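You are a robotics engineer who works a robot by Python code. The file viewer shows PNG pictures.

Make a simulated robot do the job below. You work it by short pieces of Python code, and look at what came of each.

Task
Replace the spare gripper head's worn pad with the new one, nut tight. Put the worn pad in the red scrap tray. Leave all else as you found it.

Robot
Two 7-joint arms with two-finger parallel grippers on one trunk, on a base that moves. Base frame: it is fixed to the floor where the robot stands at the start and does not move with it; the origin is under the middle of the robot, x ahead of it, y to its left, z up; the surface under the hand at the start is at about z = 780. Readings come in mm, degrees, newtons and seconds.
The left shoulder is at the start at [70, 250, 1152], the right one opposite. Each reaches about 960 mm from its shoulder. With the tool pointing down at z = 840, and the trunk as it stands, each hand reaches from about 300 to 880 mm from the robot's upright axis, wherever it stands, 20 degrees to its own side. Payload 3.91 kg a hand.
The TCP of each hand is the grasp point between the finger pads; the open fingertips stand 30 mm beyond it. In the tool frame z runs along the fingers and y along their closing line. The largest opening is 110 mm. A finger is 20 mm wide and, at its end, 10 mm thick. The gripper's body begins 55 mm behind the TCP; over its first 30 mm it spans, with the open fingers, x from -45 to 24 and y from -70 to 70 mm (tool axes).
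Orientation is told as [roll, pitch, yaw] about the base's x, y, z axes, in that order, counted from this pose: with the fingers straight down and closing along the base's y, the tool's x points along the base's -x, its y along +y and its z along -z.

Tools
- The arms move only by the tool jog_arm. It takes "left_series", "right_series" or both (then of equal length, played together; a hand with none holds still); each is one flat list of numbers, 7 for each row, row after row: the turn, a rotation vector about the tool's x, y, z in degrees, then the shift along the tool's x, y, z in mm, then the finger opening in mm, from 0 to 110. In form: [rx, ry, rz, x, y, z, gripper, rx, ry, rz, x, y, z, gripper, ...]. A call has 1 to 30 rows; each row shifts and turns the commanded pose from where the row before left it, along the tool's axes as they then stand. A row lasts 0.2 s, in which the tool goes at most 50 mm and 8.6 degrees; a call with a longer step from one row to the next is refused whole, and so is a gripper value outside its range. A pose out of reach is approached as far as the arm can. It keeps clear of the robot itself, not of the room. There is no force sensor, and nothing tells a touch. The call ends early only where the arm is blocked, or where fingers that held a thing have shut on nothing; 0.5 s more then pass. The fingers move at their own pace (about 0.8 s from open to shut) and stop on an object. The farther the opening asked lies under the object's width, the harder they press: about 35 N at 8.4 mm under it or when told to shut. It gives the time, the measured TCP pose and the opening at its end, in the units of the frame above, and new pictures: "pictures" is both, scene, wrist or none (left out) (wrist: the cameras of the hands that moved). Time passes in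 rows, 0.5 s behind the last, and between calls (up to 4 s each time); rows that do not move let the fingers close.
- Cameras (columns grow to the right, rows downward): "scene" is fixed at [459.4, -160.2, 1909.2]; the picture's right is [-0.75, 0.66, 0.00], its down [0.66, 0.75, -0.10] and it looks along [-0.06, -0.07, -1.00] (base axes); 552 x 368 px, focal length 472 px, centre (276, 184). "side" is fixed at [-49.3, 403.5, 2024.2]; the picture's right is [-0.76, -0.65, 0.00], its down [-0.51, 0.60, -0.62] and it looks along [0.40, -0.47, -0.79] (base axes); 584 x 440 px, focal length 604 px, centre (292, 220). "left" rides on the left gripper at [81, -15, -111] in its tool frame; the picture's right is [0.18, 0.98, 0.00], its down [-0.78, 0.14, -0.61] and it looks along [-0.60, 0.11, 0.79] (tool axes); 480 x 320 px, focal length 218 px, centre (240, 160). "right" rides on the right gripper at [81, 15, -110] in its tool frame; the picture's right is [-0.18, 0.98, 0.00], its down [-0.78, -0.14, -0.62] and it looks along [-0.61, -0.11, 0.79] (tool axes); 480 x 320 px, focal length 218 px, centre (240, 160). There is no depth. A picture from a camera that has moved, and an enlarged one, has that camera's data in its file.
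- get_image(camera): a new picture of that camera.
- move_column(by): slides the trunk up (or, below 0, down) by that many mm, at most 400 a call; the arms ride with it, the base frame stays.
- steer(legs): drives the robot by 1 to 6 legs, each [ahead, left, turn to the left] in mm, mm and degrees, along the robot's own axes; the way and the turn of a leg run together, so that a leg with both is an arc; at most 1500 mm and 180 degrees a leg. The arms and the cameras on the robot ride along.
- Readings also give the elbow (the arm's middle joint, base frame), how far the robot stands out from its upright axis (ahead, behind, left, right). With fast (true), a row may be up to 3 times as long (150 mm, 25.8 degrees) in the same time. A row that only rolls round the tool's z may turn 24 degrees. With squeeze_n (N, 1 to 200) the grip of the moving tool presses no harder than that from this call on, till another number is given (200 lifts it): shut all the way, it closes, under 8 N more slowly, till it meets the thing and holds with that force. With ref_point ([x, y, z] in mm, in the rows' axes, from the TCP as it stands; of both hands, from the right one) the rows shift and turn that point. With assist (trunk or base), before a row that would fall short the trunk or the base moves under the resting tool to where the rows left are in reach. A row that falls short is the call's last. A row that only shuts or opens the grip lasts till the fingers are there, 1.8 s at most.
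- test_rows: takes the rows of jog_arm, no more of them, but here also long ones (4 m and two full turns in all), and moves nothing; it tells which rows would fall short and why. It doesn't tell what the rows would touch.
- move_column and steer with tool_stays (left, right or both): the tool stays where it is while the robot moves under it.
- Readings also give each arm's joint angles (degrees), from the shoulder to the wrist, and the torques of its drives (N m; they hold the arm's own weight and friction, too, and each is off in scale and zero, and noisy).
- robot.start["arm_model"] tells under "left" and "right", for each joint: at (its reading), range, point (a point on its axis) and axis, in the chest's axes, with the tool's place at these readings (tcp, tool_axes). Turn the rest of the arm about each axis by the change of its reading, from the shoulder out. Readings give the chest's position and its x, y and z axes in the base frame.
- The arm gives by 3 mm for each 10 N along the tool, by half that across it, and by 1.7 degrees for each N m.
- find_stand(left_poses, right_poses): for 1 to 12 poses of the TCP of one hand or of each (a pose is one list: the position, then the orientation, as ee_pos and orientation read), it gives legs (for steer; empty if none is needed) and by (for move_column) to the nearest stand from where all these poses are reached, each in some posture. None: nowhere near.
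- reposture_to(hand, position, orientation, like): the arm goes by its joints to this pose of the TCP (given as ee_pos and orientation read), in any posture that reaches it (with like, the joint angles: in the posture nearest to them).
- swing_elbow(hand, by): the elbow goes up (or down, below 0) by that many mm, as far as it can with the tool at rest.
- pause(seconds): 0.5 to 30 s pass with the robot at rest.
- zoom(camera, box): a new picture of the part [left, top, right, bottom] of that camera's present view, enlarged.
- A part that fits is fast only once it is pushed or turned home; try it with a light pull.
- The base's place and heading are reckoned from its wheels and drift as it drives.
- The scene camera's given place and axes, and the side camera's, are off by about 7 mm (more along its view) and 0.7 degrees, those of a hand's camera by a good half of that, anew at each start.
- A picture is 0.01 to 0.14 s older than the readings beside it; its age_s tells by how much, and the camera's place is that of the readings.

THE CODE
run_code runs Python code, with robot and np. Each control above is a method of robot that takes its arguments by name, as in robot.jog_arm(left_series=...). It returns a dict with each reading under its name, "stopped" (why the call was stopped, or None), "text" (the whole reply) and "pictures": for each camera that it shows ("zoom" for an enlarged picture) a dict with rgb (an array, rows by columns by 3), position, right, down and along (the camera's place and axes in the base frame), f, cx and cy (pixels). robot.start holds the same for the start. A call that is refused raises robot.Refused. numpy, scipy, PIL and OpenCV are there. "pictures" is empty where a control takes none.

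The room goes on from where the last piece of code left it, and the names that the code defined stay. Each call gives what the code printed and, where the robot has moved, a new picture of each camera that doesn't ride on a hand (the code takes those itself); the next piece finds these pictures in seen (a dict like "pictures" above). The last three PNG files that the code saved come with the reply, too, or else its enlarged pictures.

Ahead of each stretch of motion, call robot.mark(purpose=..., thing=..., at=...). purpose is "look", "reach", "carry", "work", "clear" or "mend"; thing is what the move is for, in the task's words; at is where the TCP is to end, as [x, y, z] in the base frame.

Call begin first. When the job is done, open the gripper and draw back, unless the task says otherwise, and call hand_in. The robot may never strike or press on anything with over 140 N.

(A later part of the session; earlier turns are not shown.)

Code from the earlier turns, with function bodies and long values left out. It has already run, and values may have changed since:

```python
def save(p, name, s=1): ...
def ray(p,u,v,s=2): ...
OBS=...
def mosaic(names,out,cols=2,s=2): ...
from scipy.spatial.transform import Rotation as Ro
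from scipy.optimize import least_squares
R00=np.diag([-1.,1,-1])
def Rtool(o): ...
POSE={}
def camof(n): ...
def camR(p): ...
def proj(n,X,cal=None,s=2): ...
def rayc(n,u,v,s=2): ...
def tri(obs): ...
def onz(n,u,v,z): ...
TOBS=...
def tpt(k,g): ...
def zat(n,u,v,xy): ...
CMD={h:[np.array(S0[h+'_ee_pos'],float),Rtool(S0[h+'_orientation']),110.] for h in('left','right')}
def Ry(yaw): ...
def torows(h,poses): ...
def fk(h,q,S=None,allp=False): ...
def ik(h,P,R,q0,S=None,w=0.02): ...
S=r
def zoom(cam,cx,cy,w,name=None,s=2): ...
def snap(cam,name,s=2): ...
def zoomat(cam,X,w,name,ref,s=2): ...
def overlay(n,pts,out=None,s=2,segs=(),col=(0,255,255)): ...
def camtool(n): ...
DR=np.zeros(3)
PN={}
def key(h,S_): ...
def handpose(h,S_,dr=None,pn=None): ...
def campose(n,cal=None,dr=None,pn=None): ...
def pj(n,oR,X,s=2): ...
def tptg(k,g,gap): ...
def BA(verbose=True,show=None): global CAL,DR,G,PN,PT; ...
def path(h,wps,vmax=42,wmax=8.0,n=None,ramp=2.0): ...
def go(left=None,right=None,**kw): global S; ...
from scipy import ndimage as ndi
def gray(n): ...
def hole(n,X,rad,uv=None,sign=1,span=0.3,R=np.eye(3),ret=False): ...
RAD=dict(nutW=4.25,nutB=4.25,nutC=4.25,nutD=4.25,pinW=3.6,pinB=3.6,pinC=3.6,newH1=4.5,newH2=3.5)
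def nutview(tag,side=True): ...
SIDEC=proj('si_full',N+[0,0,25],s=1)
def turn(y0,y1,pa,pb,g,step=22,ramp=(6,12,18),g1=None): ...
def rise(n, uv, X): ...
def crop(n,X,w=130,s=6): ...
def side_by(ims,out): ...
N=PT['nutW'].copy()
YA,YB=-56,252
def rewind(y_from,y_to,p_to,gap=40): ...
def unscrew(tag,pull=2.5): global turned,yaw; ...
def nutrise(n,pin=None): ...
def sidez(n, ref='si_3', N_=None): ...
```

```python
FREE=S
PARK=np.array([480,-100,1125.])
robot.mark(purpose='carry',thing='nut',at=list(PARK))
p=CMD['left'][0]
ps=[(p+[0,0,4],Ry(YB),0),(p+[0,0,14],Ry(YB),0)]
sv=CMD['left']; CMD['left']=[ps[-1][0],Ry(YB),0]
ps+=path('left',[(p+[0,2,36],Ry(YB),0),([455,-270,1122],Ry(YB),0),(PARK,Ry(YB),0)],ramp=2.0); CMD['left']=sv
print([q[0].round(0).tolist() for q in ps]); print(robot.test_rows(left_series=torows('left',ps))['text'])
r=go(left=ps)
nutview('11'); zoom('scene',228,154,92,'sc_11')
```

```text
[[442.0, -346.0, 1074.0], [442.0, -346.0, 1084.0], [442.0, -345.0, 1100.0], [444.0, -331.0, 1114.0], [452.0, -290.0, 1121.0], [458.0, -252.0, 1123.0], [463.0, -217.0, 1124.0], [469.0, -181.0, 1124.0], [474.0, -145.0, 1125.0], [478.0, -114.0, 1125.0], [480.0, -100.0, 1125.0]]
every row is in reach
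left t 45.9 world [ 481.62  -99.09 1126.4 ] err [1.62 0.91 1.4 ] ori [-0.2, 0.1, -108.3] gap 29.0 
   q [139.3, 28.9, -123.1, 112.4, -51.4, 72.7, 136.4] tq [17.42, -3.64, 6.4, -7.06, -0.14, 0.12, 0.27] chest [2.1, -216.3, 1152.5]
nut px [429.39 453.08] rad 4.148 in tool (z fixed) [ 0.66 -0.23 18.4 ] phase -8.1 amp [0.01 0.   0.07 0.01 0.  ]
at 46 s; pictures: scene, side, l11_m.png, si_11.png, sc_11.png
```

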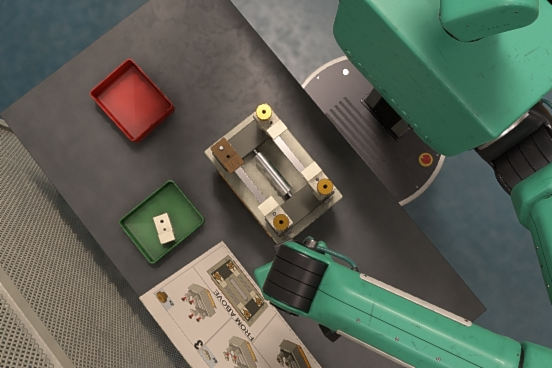

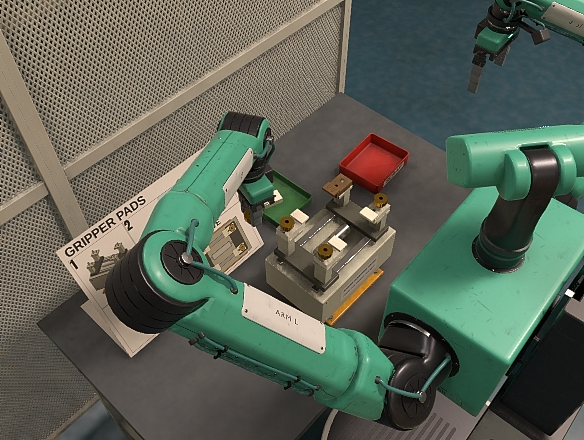

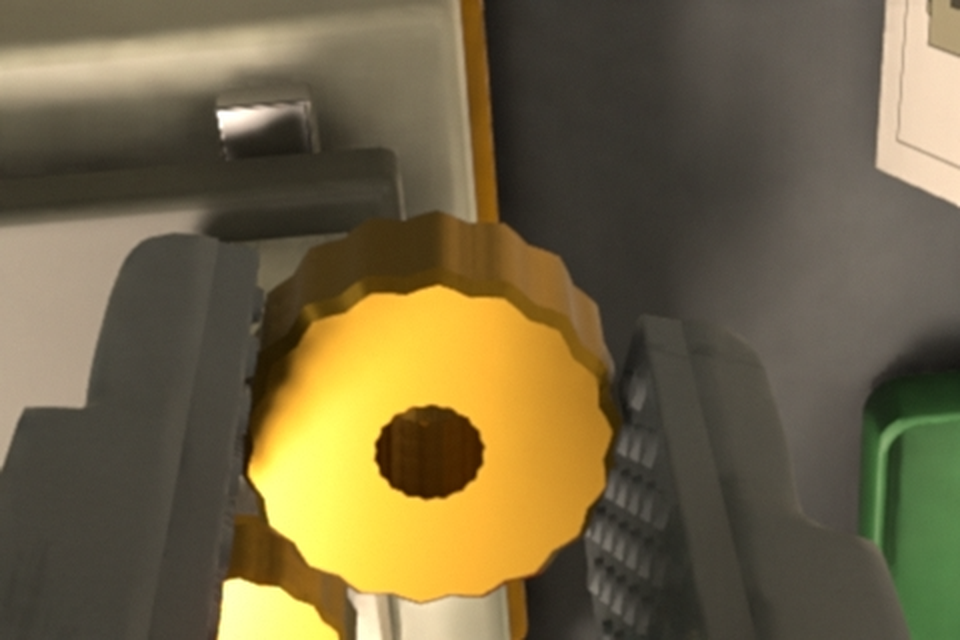

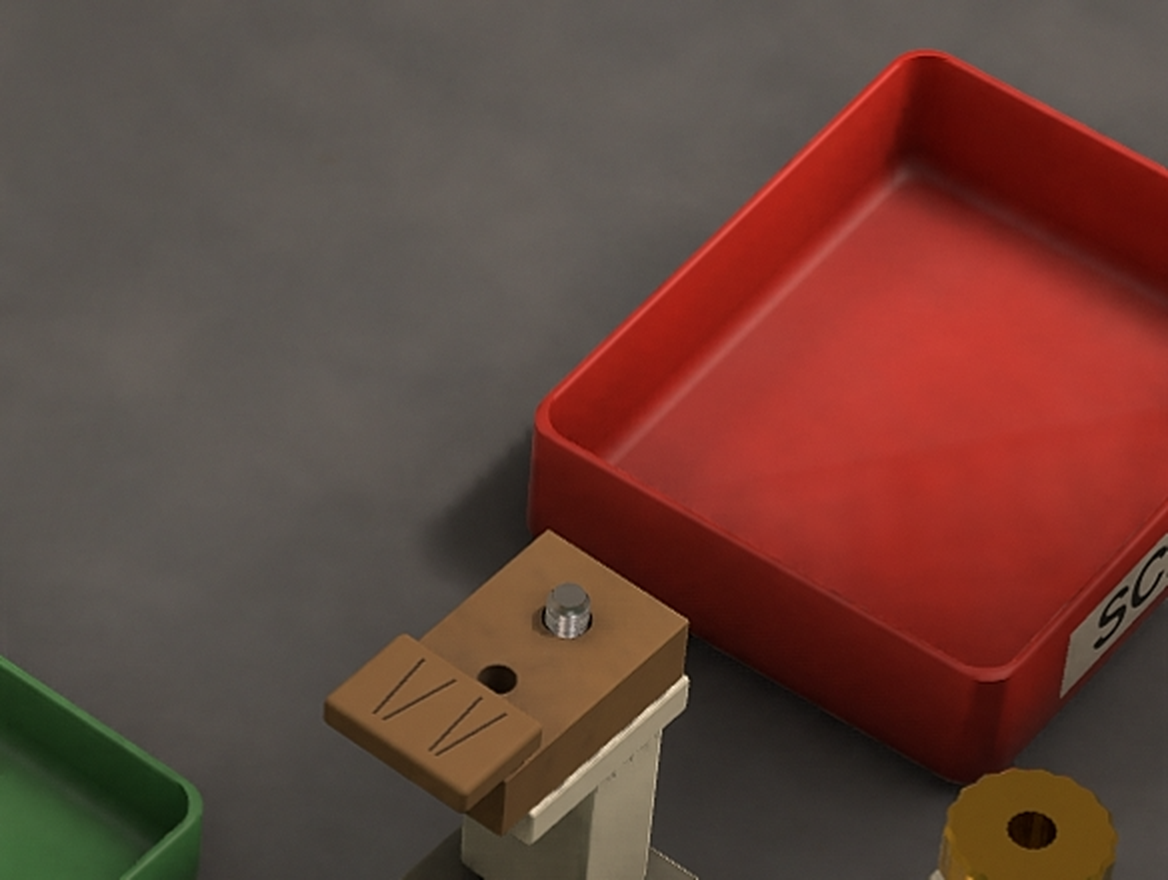

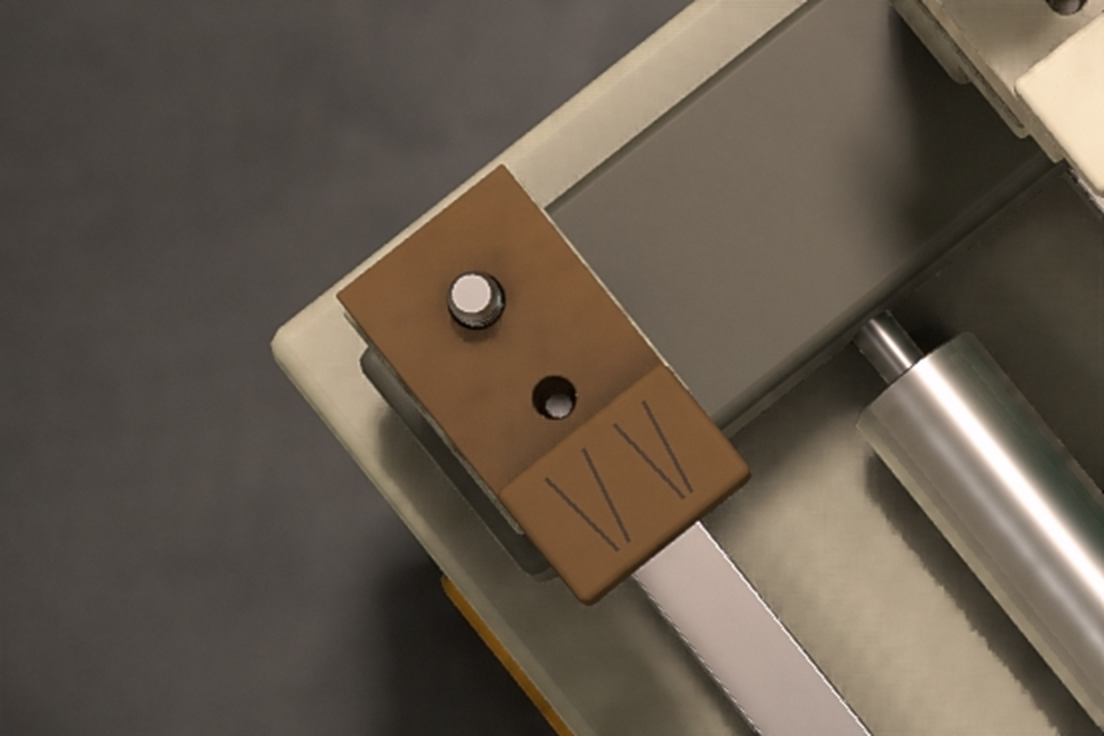

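```python
OBS['studT']=[('sc_11',471,293),('si_11',569,598)]; OBS['Wc2']=[('sc_11',336,295),('si_11',549,530)]
print(tri(OBS['studT']),tri(OBS['Wc2']))
u=PT['nutC']-PT['nutW']; u[2]=0; u/=np.linalg.norm(u); U=u; YW=np.degrees(np.arctan2(u[1],u[0]))-180; print('yaw',YW)
GW=np.array([N[0],N[1],1038.5])+6*U
tgt=GW*[1,1,0]+[0,0,1120]-[DR[0],DR[1],0]
q1,e=ik('right',tgt,Ry(YW),np.array([108,40,-84,120,-68,97,-5.]),S); print(q1,e)
q0=np.array(S['right_joint angles'])
for t in np.linspace(0,1,7): print(fk('right',q0+(q1-q0)*t,S)[0])
robot.mark(purpose='reach',thing='worn pad',at=list(GW))
r=robot.reposture_to(hand='right',position=list(map(float,tgt)),orientation=[0,0,float(YW)],like=list(map(float,q1))); S=r; print(r['text'])
snap('right','r12'); zoomat('right',PT['pinW'],110,'r12_m','r12'); zoomat('right',PT['nutB']+[0,10,-10],100,'r12_b','r12')
```

```text
(array([ 441.94, -346.37, 1026.23]), [0.13, 0.13]) (array([ 458.08, -361.58, 1020.49]), [0.07, 0.07])
yaw -92.07870834805043
[108.17  39.49 -84.55 119.87 -69.19  97.41  -5.4 ] 0.00010827549091442302
[ 313.92 -695.29 1190.06]
[ 349.62 -668.92 1150.88]
[ 389.19 -617.94 1126.76]
[ 422.17 -549.77 1117.88]
[ 441.42 -474.21 1118.78]
[ 445.84 -401.83 1121.55]
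[ 440.61 -342.31 1120.  ]
time: 50.1
left_ee_pos: [480.7, -102.0, 1126.3]
left_orientation: [-0.2, 0.0, -108.1]
left_finger_gap: 29.0
left_joint angles: [139.9, 28.7, -123.5, 112.6, -51.0, 72.4, 136.2]
left_joint torques: [16.82, -3.28, 6.35, -6.89, -0.13, 0.04, 0.21]
left_elbow: [306.9, 216.2, 1419.2]
right_ee_pos: [440.6, -341.9, 1120.4]
right_orientation: [-0.1, -0.1, -92.2]
right_finger_gap: 109.9
right_joint angles: [107.0, 39.2, -82.4, 120.3, -69.2, 98.9, -4.2]
right_joint torques: [19.01, -2.96, 9.6, -2.81, 0.19, 0.24, 0.12]
right_elbow: [378.2, -703.1, 1244.4]
trunk travel left (down, up): [-587.0, 353.0]
robot x, y, heading: [-3.0, -216.4, 0.1]
stands out: [543.0, 290.0, 508.0, 560.0]
chest position: [3.6, -214.4, 1151.0]
chest axes: [[1.0, 0.0017, -0.0036], [-0.0017, 1.0, 0.0002], [0.0036, -0.0002, 1.0]]
at 50 s; pictures: scene, side, r12.png, r12_m.png, r12_b.png
```

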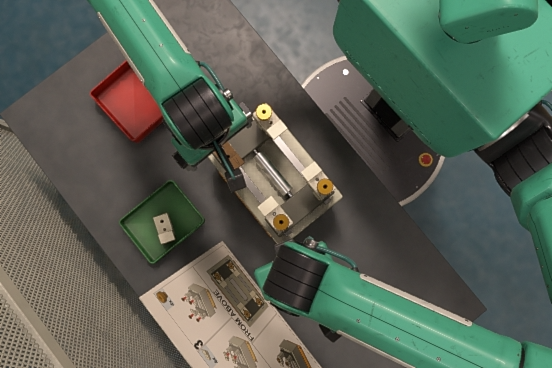

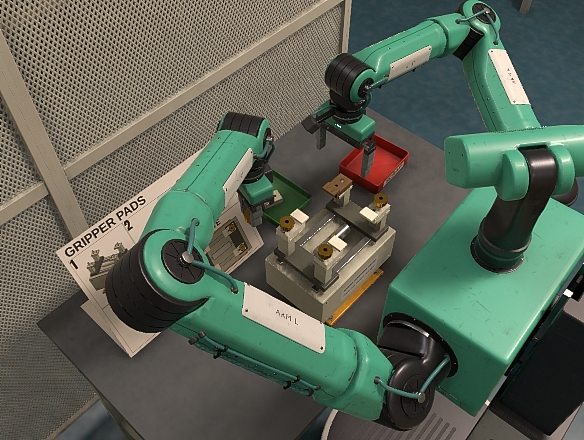

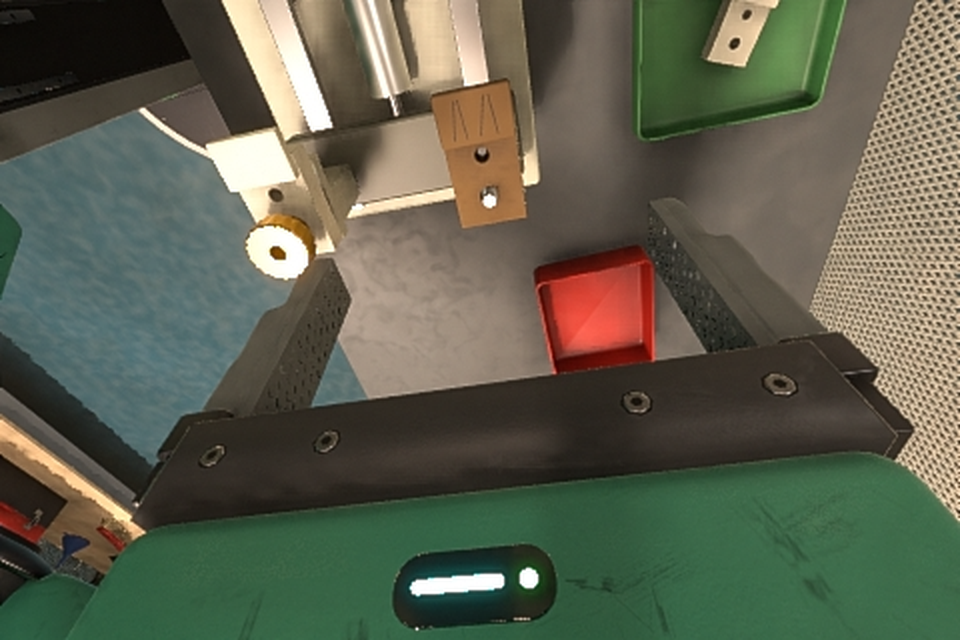

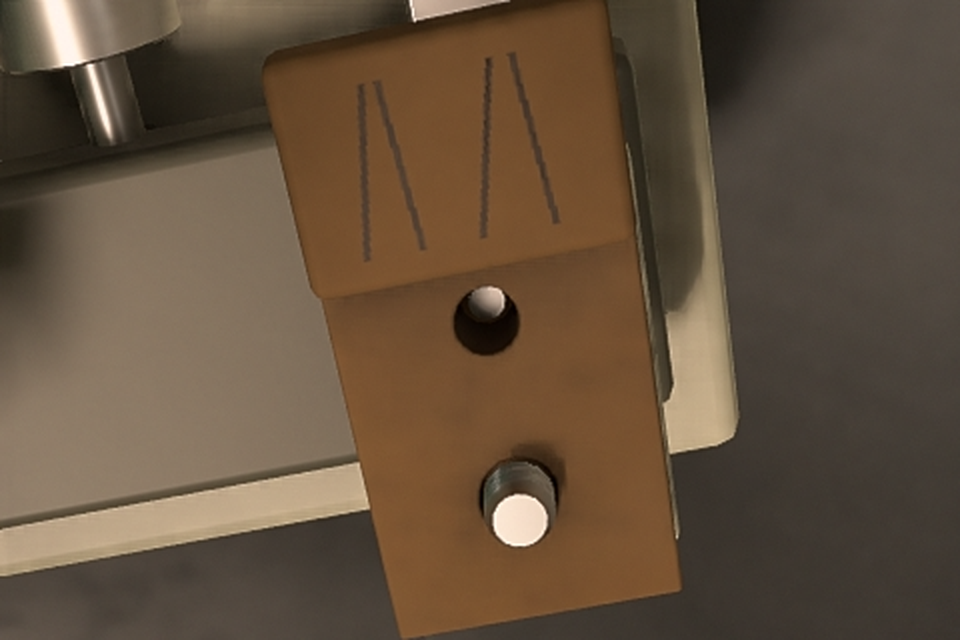

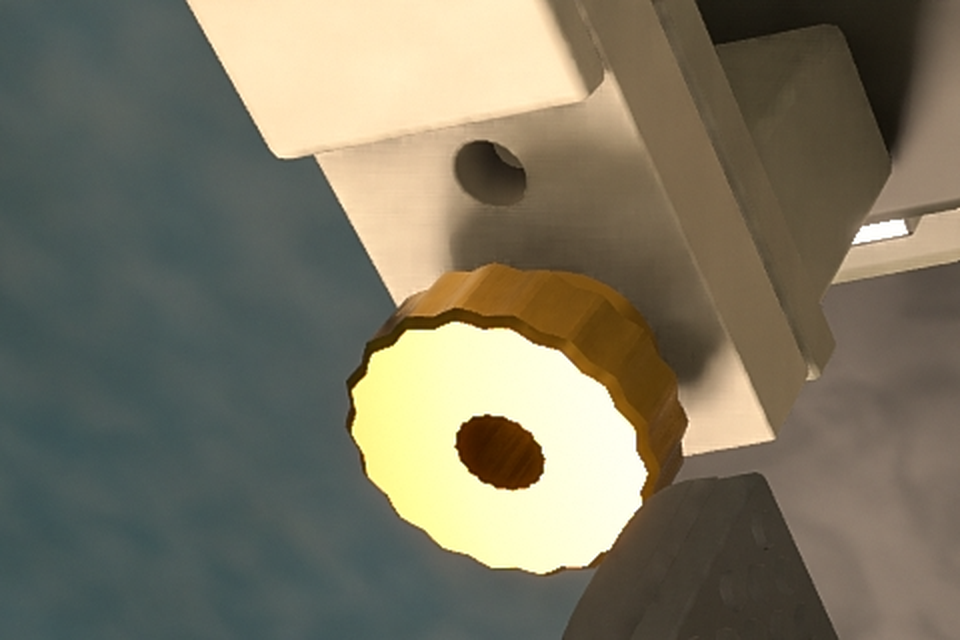

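```python
zoomat('right',PT['newH1'],80,'r12_new','r12')
p,R=handpose('right',S); zoomat('side',p+[0,0,20],97,'si_12','si_full')
for n,k in[('r12_b','nutB'),('r12_b','pinB'),('r12_m','pinW'),('r12_new','newH1'),('r12_new','newH2')]:
    uv,rad,e=hole(n,PT[k],RAD[k],span=.5,ret=True); print(n,k,uv,proj(n,PT[k]),rad,e); OBS[k].append((n,*uv))
OBS['studT'].append(('r12_m',520,520)); OBS['Wc1'].append(('r12_m',401,639)); OBS['Wc2'].append(('r12_m',681,590))
BA(show=['nutW','pinW','nutB','newH1','newH2','Wc1','Wc2','studT'])
p,R=handpose('right',S); print(p,Ro.from_matrix(R@R00).as_euler('xyz',degrees=True))
print([(k,proj('si_12',p+R@tpt(k,G)).round(0)) for k in('s+a','s+b','s-b','s-a','t++','t-+')])
```

```text
r12_b nutB [500.31 452.97] [493.96 453.6 ] 4.256198270757105 0.05018956761883331
r12_b pinB [490.68 174.1 ] [483.5  175.41] 3.586854087978708 0.04329288131891862
r12_m pinW [486.33 322.17] [479.89 319.96] 3.5398965802981475 0.03234477808555658
r12_new newH1 [489.06 261.17] [479.46 260.02] 4.508604111159089 0.05504509700539817
r12_new newH2 [563.7  88.9] [553.44  87.7 ] 3.530456946859807 0.02905258341131578
cost 33.15301154918191 403
[('rightt--', 'si_rf', [1.0, -3.5]), ('leftt-+', 'l3_m', [0.5, 5.3])]
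scene [-0.37  2.52  0.17 -0.02 -0.34 -0.24] [1.21 1.35 1.47 0.09 0.08 0.09]
side [ 3.19  3.12 -2.27 -0.23 -0.21 -0.04] [1.35 1.35 2.02 0.06 0.06 0.06]
left [-1.8   1.86  3.96 -0.25  0.16 -0.3 ] [0.11 0.36 0.52 0.06 0.06 0.05]
right [-2.71  1.08  3.63 -0.08 -0.07  0.48] [0.13 0.36 0.52 0.08 0.07 0.05]
[ 23.39 -64.31  46.03  25.27   5.58  71.48 -48.77   9.52  55.99  29.95] drift [1.53 2.1  0.04]
('left', 1.8) [ 0.63  0.41 -0.06 -0.07 -0.01 -0.04]
('left', 4.2) [-0.38  0.14 -0.62  0.01 -0.07 -0.01]
('left', 6.0) [ 0.66 -0.74  0.01  0.03 -0.02  0.06]
('left', 11.5) [-0.55 -0.13  0.44  0.08  0.04 -0.02]
('right', 0.0) [ 0.    0.14  0.04 -0.07 -0.06 -0.01]
('right', 50.1) [-0.27  0.25 -0.05 -0.01  0.08  0.03]
nutW [ 442.06 -346.23 1043.64] [0.52 0.54 0.67]
nutB [ 337.98 -342.28 1043.64] [0.52 0.51 0.65]
pinW [ 442.74 -326.24 1020.31] [0.51 0.54 0.73]
newH1 [ 655.12 -352.73  799.19] [0.85 0.78 1.18]
newH2 [ 662.4  -334.13  799.16] [0.86 0.78 1.17]
Wc1 [ 424.65 -360.55 1019.97] [0.52 0.58 0.84]
studT [ 442.02 -346.47 1026.23] [0.53 0.59 0.84]
Wc2 [ 458.24 -361.65 1020.41] [0.54 0.61 0.87]
[ 441.96 -339.23 1120.35] [ -0.18  -0.11 -92.12]
[('s+a', array([298., 195.])), ('s+b', array([393., 253.])), ('s-b', array([629., 397.])), ('s-a', array([728., 458.])), ('t++', array([291., 520.])), ('t-+', array([360., 464.]))]
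at 50 s; pictures: r12_new.png, si_12.png
```

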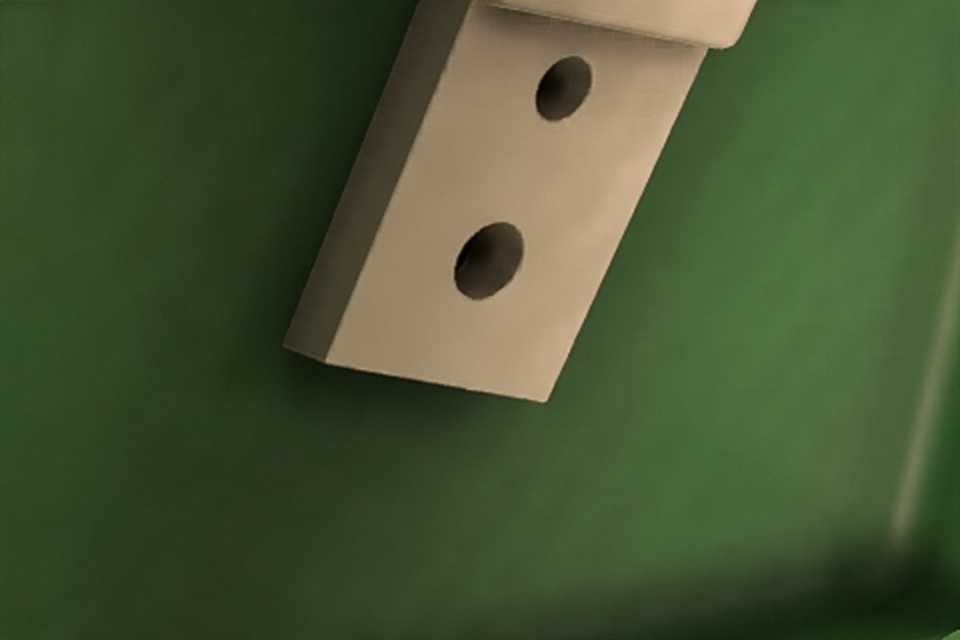

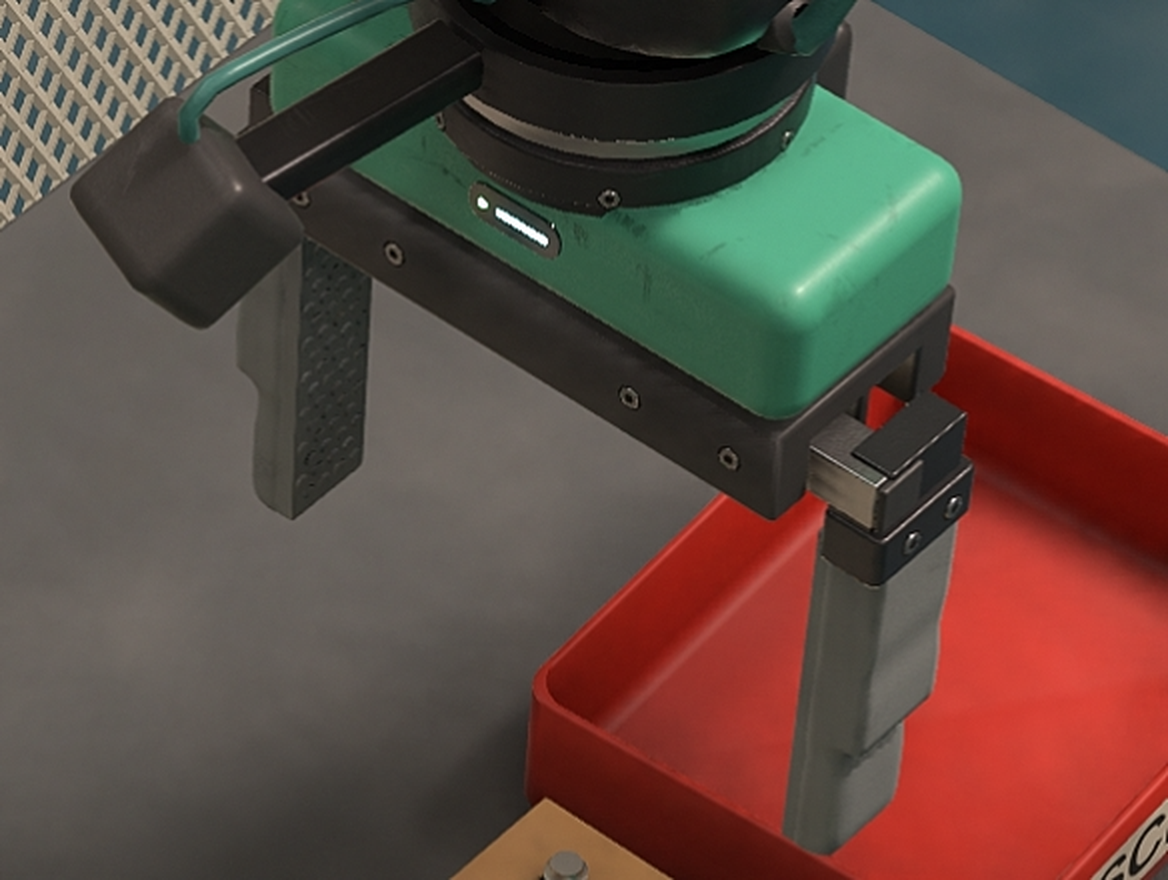

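```python
for k,uv in {'s+b':(393,253),'s-b':(630,397),'s-a':(728,458)}.items(): TOBS.append(('right',k,'si_12',*uv))
N=PT['nutW'].copy(); GW=np.array([N[0],N[1],1038.3])+6*U
CMD['right']=[handpose('right',S)[0],Ry(YW),110.]
ps=path('right',[(GW+[0,0,22],Ry(YW),52),(GW,Ry(YW),48)],vmax=22); print([(q[0].round(0).tolist(),round(q[2])) for q in ps])
r=go(right=ps+[(GW,Ry(YW),0)])
snap('right','r13'); zoom('right',240,125,150,'r13_m'); zoom('side',*SIDEC,97,'si_13')
```

```text
[([442.0, -339.0, 1112.0], 102), ([442.0, -340.0, 1091.0], 82), ([442.0, -340.0, 1068.0], 59), ([442.0, -340.0, 1047.0], 50), ([442.0, -340.0, 1038.0], 48)]
right t 52.4 world [ 444.13 -341.58 1038.2 ] err [ 1.85 -1.34 -0.1 ] ori [-0.2, 0.2, -92.2] gap 33.0 
   q [99.1, 40.8, -86.7, 124.5, -79.1, 93.5, -3.6] tq [17.82, -1.61, 9.23, -1.76, 0.11, 0.1, 0.09] chest [3.3, -214.6, 1151.0]
at 52 s; pictures: scene, side, r13.png, r13_m.png, si_13.png
```

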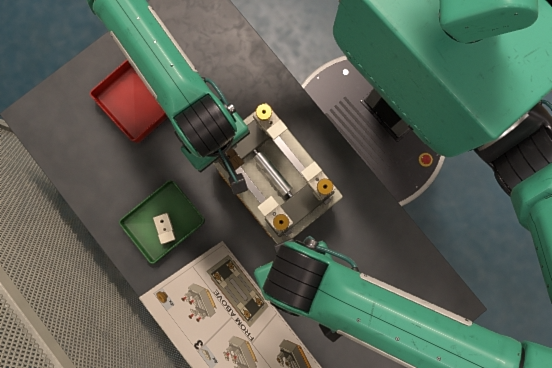

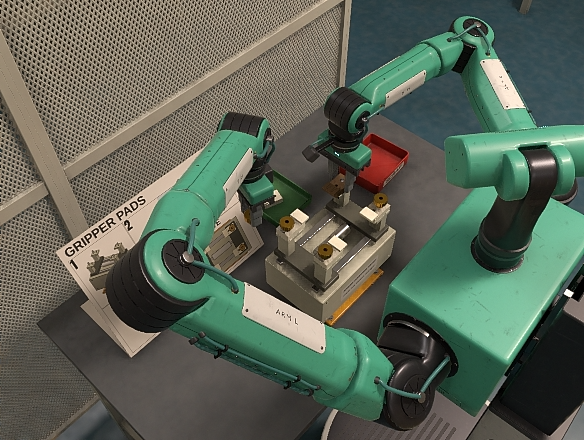

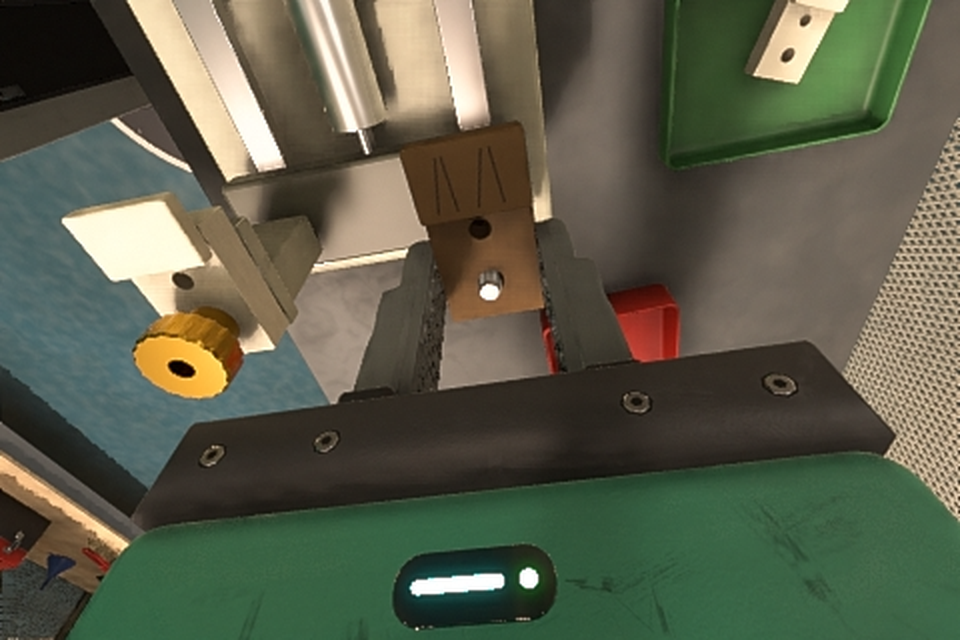

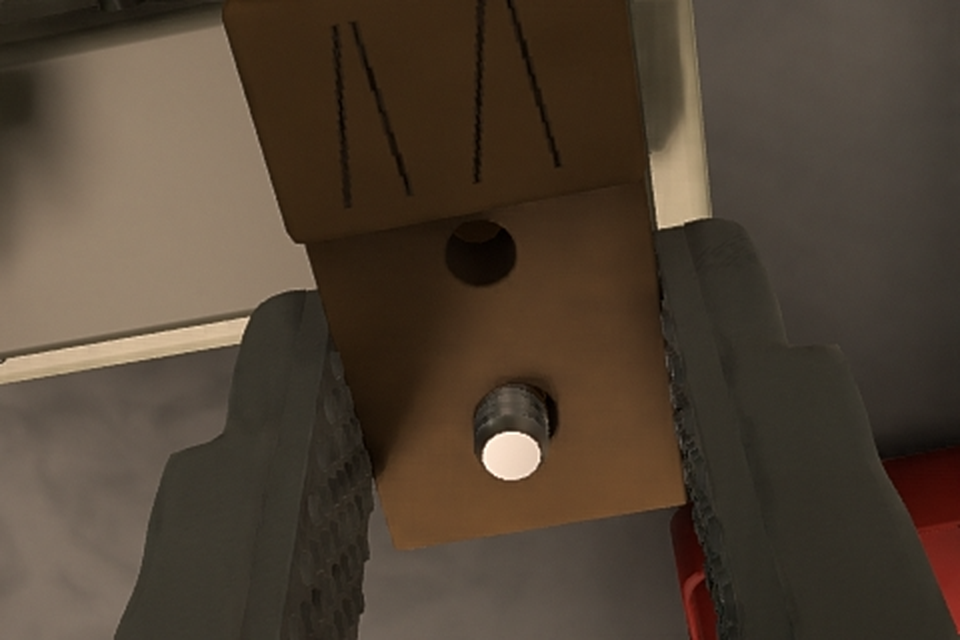

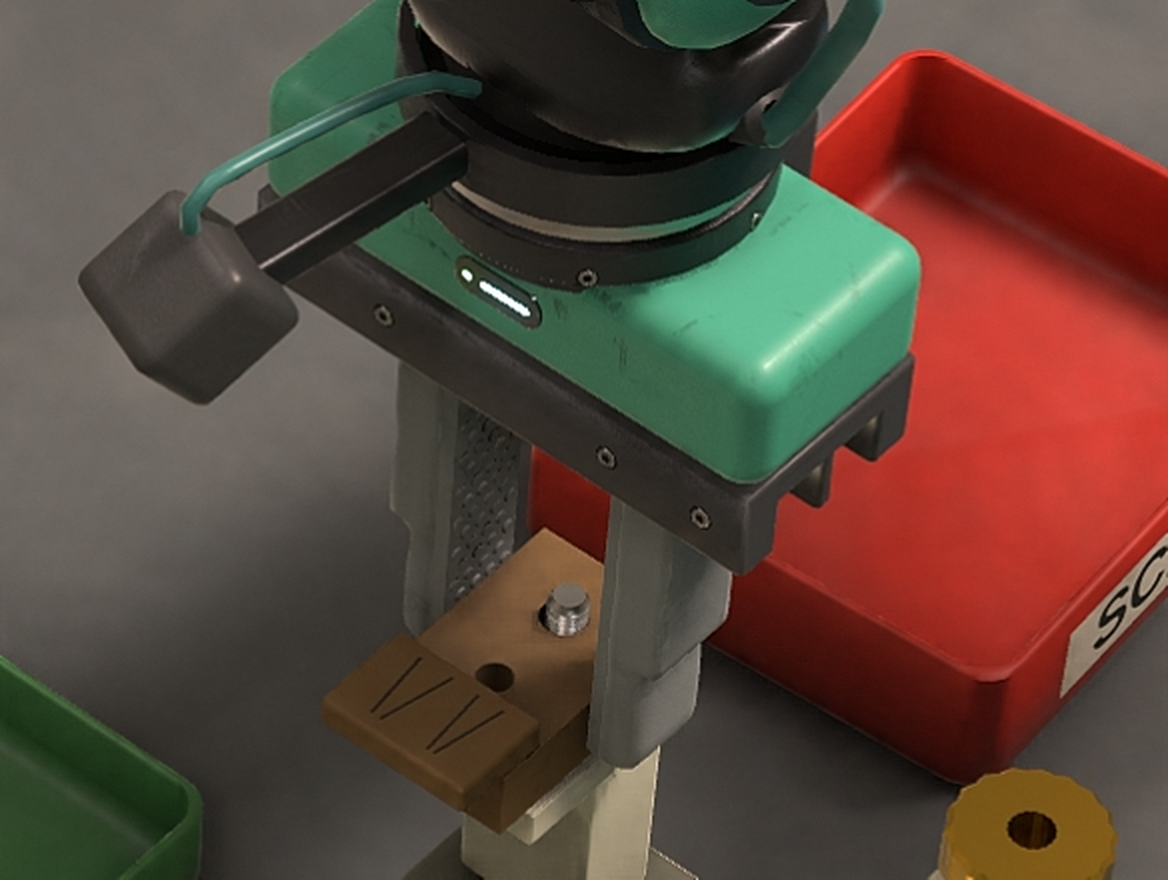

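```python
def locate(h,obs,tobs=(),store=True):
    S_=POSE[obs[0][1]]; kk=key(h,S_)
    def res(e):
        pn=dict(PN); pn[kk]=e; r=list(e/[.8,.8,.8,.1,.1,.1]); oR=campose(obs[0][1],pn=pn)
        for k,n,u,v in obs: r+=list((pj(n,oR,PT[k])-[u,v])/1.0)
        p,R=handpose(h,S_,pn=pn)
        for k,n,u,v in tobs: r+=list((proj(n,p+R@tpt(k,G))-[u,v])/1.0)
        return np.array(r)
    s=least_squares(res,np.zeros(6),loss='soft_l1',f_scale=2); PN[kk]=s.x; p,R=handpose(h,S_)
    print('located',h,p,Ro.from_matrix(R@R00).as_euler('xyz',degrees=True),'res',s.fun.round(1),'sd',np.sqrt(np.diag(np.linalg.inv(s.jac.T@s.jac))))
    return p,R
def holes(lst,span=.55):
    o=[]
    for n,k in lst:
        uv,rad,e=hole(n,PT[k],RAD[k],span=span,ret=True)
        if abs(rad-RAD[k])<.3 and e<.1: o.append((k,n,*uv))
        else: print('bad',n,k,rad,e)
    return o
zoomat('right',PT['nutB']+[0,10,-10],120,'r13_b','r13'); zoomat('right',PT['newH1'],80,'r13_new','r13')
o13=holes([('r13_b','nutB'),('r13_b','pinB'),('r13_new','newH1'),('r13_new','newH2')])+[('studT','r13_m',512,456)]
p13,R13=locate('right',o13,[('s+b','si_13',383,315),('s-b','si_13',606,457),('s-a','si_13',701,517)])
print(p13-GW)
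```

```text
located right [ 442.93 -342.4  1038.59] [ -0.15   0.23 -92.16] res [-1.5 -1.   0.5  0.2 -0.5  0.   0.1  0.  -0.   0.3  0.2  0.2  0.   0.2 -0.8 -3.4 -0.1  0.2  0.1  0.8 -1.   0.8] sd [0.06 0.07 0.07 0.04 0.02 0.04]
[ 0.66 -2.16  0.29]
at 52 s; pictures: r13_b.png, r13_new.png
```

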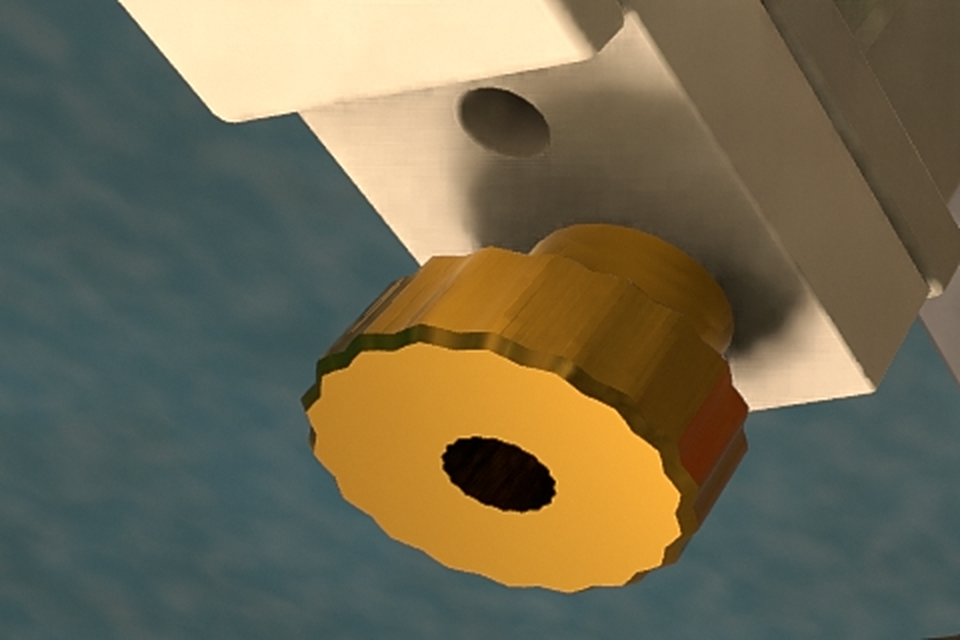

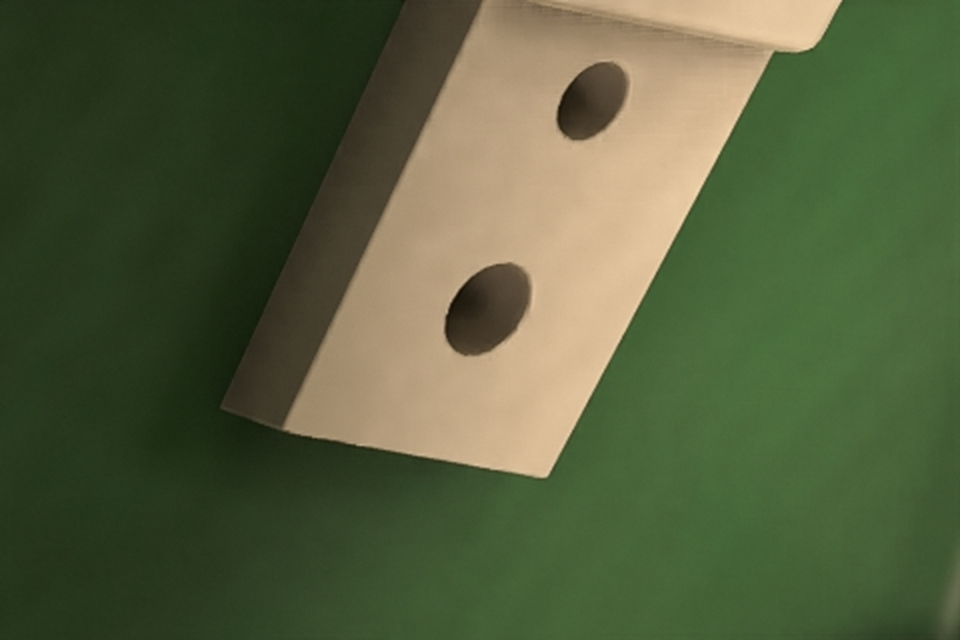

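```python
for k,n,u,v in o13: OBS[k].append((n,u,v))
for k,uv in {'s+b':(383,315),'s-b':(606,457),'s-a':(701,517)}.items(): TOBS.append(('right',k,'si_13',*uv))
def chain(h,first,wps,**kw):
    sv=CMD[h]
    if first: CMD[h]=[np.array(first[-1][0],float),first[-1][1],first[-1][2]]
    try: return list(first)+path(h,wps,**kw)
    finally: CMD[h]=sv
RED=np.array([524,-619,818.5]); RW=Ry(YW)
b=GW+[-0.7,0.5,0]
ps=[(b+[0,0,z],RW,0) for z in(2,7,14,23,34)]
ps=chain('right',ps,[(b+[1,-6,50],RW,0),([470,-450,1070],RW,0),([516,-595,920],RW,0),(RED+[0,0,22],RW,0)],ramp=2.0)
ps+=[(RED+[0,0,z],RW,0) for z in(10,3,0)]
print([q[0].round(0).tolist() for q in ps]); t=robot.test_rows(right_series=torows('right',ps))['text']; print(t)
assert 'every row' in t
robot.mark(purpose='carry',thing='worn pad',at=list(RED))
r=go(right=ps)
snap('right','r14'); zoom('side',*SIDEC,97,'si_14'); zoom('scene',228,154,92,'sc_14')
```

```text
[[442.0, -340.0, 1040.0], [442.0, -340.0, 1045.0], [442.0, -340.0, 1052.0], [442.0, -340.0, 1061.0], [442.0, -340.0, 1072.0], [442.0, -345.0, 1088.0], [448.0, -371.0, 1086.0], [460.0, -414.0, 1079.0], [471.0, -454.0, 1069.0], [481.0, -486.0, 1052.0], [491.0, -518.0, 1026.0], [500.0, -547.0, 995.0], [508.0, -572.0, 961.0], [515.0, -592.0, 926.0], [520.0, -606.0, 891.0], [523.0, -616.0, 856.0], [524.0, -619.0, 841.0], [524.0, -619.0, 828.0], [524.0, -619.0, 822.0], [524.0, -619.0, 818.0]]
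every row is in reach
right t 57.5 world [ 524.03 -619.12  818.7 ] err [ 0.03 -0.12  0.2 ] ori [-0.1, 0.0, -92.2] gap 33.0 
   q [79.0, 68.4, -98.0, 105.9, -99.3, 73.6, -48.7] tq [16.25, 1.82, 10.39, 1.07, 0.2, 0.25, 0.17] chest [3.2, -215.8, 1152.4]
at 58 s; pictures: scene, side, r14.png, si_14.png, sc_14.png
```

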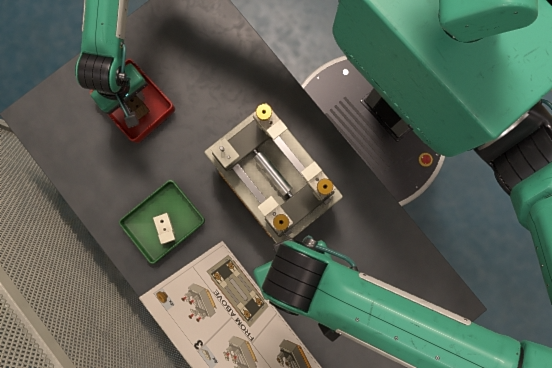

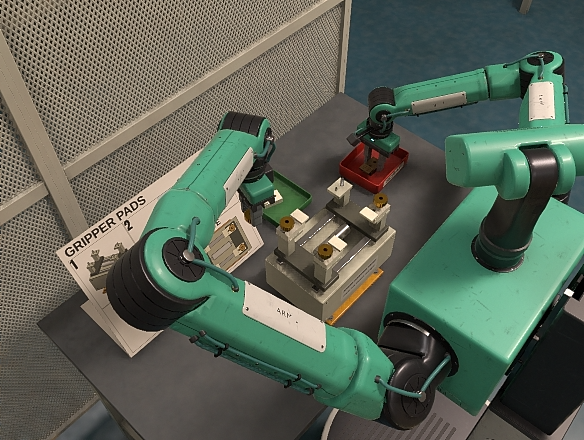

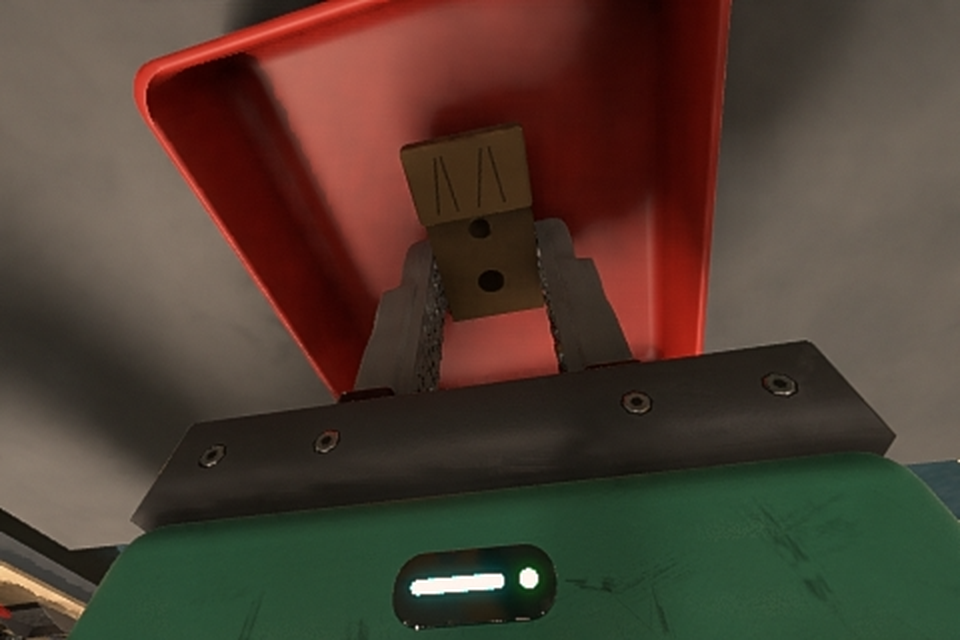

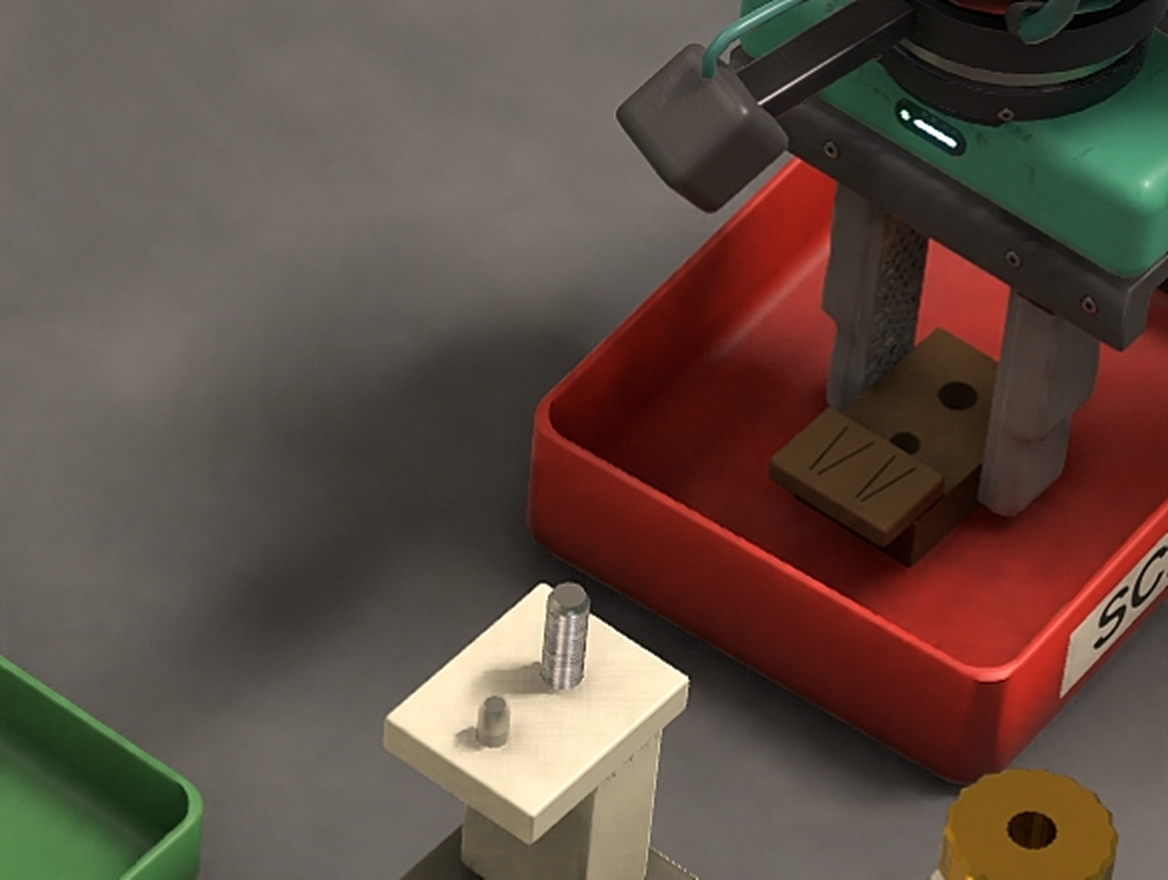

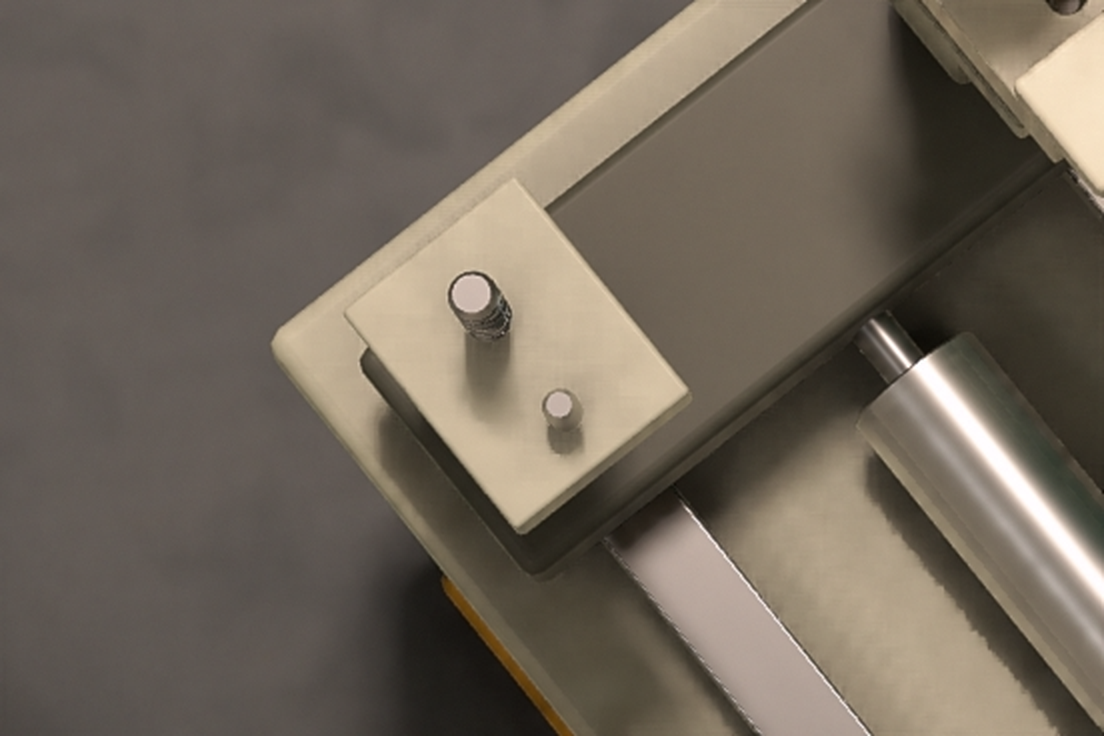

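```python
zoom('right',240,125,150,'r14_m')
OBS['pinT']=[('sc_14',559,405),('si_14',495,704)]; OBS['seat1']=[('sc_14',691,394),('si_14',532,818)]; OBS['seat2']=[('sc_14',520,531),('si_14',385,717)]; OBS['seat3']=[('sc_14',513,179),('si_14',689,680)]
for k,uv in {'s+b':(830,149),'s-b':(1013,259),'s-a':(1089,304)}.items(): TOBS.append(('right',k,'si_14',*uv))
BA(show=['nutW','pinW','studT','pinT','seat1','seat2','seat3','newH1','newH2','newC2b','newC3b'])
v=PT['newH2']-PT['newH1']+PT['newC3b']-PT['newC2b']; v[2]=0; v/=np.linalg.norm(v); YN=np.degrees(np.arctan2(v[1],v[0]))-180; RN=Ry(YN)
GN=PT['newH1']+6*v+[0,0,18.0]; print(YN,GN)
robot.mark(purpose='clear',thing='worn pad',at=list(RED+[0,0,60]))
go(right=[(RED-[0,0,1],RW,0),(RED-[0,0,1],RW,54)])
ps=path('right',[(RED+[1,2,50],RW,54),([548,-570,892],Ry(YW-4),54),([635,-395,886],Ry(YN+2),54),(GN+[0,0,42],RN,54)])
print([q[0].round(0).tolist() for q in ps]); t=robot.test_rows(right_series=torows('right',ps))['text']; print(t)
assert 'every row' in t
robot.mark(purpose='reach',thing='new pad',at=list(GN))
r=go(right=ps)
snap('right','r15'); zoomat('right',PT['newH2'],130,'r15_m','r15'); zoom('scene',165,240,150,'sc_15')
```

```text
cost 39.28604506896375 459
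[('rightt--', 'si_rf', [1.2, -3.7]), ('leftt-+', 'l3_m', [0.5, 5.2])]
scene [-0.38  2.3   0.18 -0.03 -0.34 -0.23] [1.17 1.3  1.46 0.08 0.07 0.09]
side [ 3.23  2.84 -2.42 -0.24 -0.21 -0.03] [1.28 1.19 1.99 0.05 0.06 0.06]
left [-1.81  1.9   3.98 -0.24  0.16 -0.3 ] [0.11 0.35 0.51 0.06 0.05 0.05]
right [-2.71  1.11  3.64 -0.07 -0.08  0.49] [0.12 0.35 0.51 0.07 0.07 0.05]
[ 23.36 -64.31  46.03  25.27   5.58  71.51 -48.83   9.52  55.98  29.95] drift [1.33 1.9  0.05]
('left', 6.0) [ 0.83 -0.57 -0.08  0.03 -0.01  0.05]
('left', 11.5) [-0.37  0.04  0.36  0.08  0.05 -0.03]
('right', 0.0) [-0.03  0.13 -0.06 -0.06 -0.07 -0.01]
('right', 50.1) [-0.11  0.37 -0.14 -0.01  0.08  0.03]
('right', 52.4) [-1.   -0.63  0.31  0.01 -0.03  0.  ]
('right', 57.5) [ 0.1  -0.1   0.13  0.01  0.02  0.01]
nutW [ 442.05 -346.2  1043.54] [0.51 0.53 0.65]
pinW [ 442.74 -326.21 1020.2 ] [0.5  0.53 0.71]
newH1 [ 655.17 -352.69  798.93] [0.81 0.76 1.11]
newH2 [ 662.46 -334.08  798.91] [0.82 0.75 1.1 ]
newC2b [ 633.93 -360.27  783.84] [0.8  0.76 1.16]
newC3b [ 653.14 -311.3   783.8 ] [0.82 0.75 1.14]
studT [ 442.04 -346.41 1026.5 ] [0.51 0.57 0.79]
pinT [ 442.75 -326.09 1013.72] [0.54 0.59 0.87]
seat1 [ 425.24 -315.25 1004.46] [0.54 0.58 0.87]
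seat2 [ 460.5  -316.25 1005.45] [0.55 0.59 0.88]
seat3 [ 424.03 -361.25 1003.54] [0.55 0.61 0.89]
-111.40878438373366 [ 657.36 -347.1   816.93]
right t 58.2 world [ 523.9  -619.73  817.2 ] err [-0.1  -0.73 -0.3 ] ori [-0.1, 0.1, -92.2] gap 54.5 
   q [78.9, 68.4, -98.0, 105.9, -99.2, 73.5, -48.7] tq [15.35, 1.7, 10.29, 1.04, 0.13, 0.14, 0.1] chest [3.2, -215.7, 1152.4]
[[524.0, -619.0, 837.0], [525.0, -617.0, 870.0], [542.0, -582.0, 890.0], [561.0, -543.0, 892.0], [581.0, -505.0, 891.0], [600.0, -466.0, 890.0], [620.0, -427.0, 888.0], [637.0, -390.0, 885.0], [652.0, -360.0, 868.0], [657.0, -347.0, 859.0]]
every row is in reach
right t 61.2 world [ 658.16 -351.52  858.3 ] err [ 0.8  -4.41 -0.63] ori [0.1, -0.1, -111.2] gap 54.5 
   q [83.0, 29.1, -94.2, 83.3, -95.6, 81.8, -13.8] tq [25.42, -0.08, 10.7, 0.72, 0.1, 0.1, 0.06] chest [3.9, -213.9, 1150.9]
at 61 s; pictures: scene, side, r15.png, r15_m.png, sc_15.png
```

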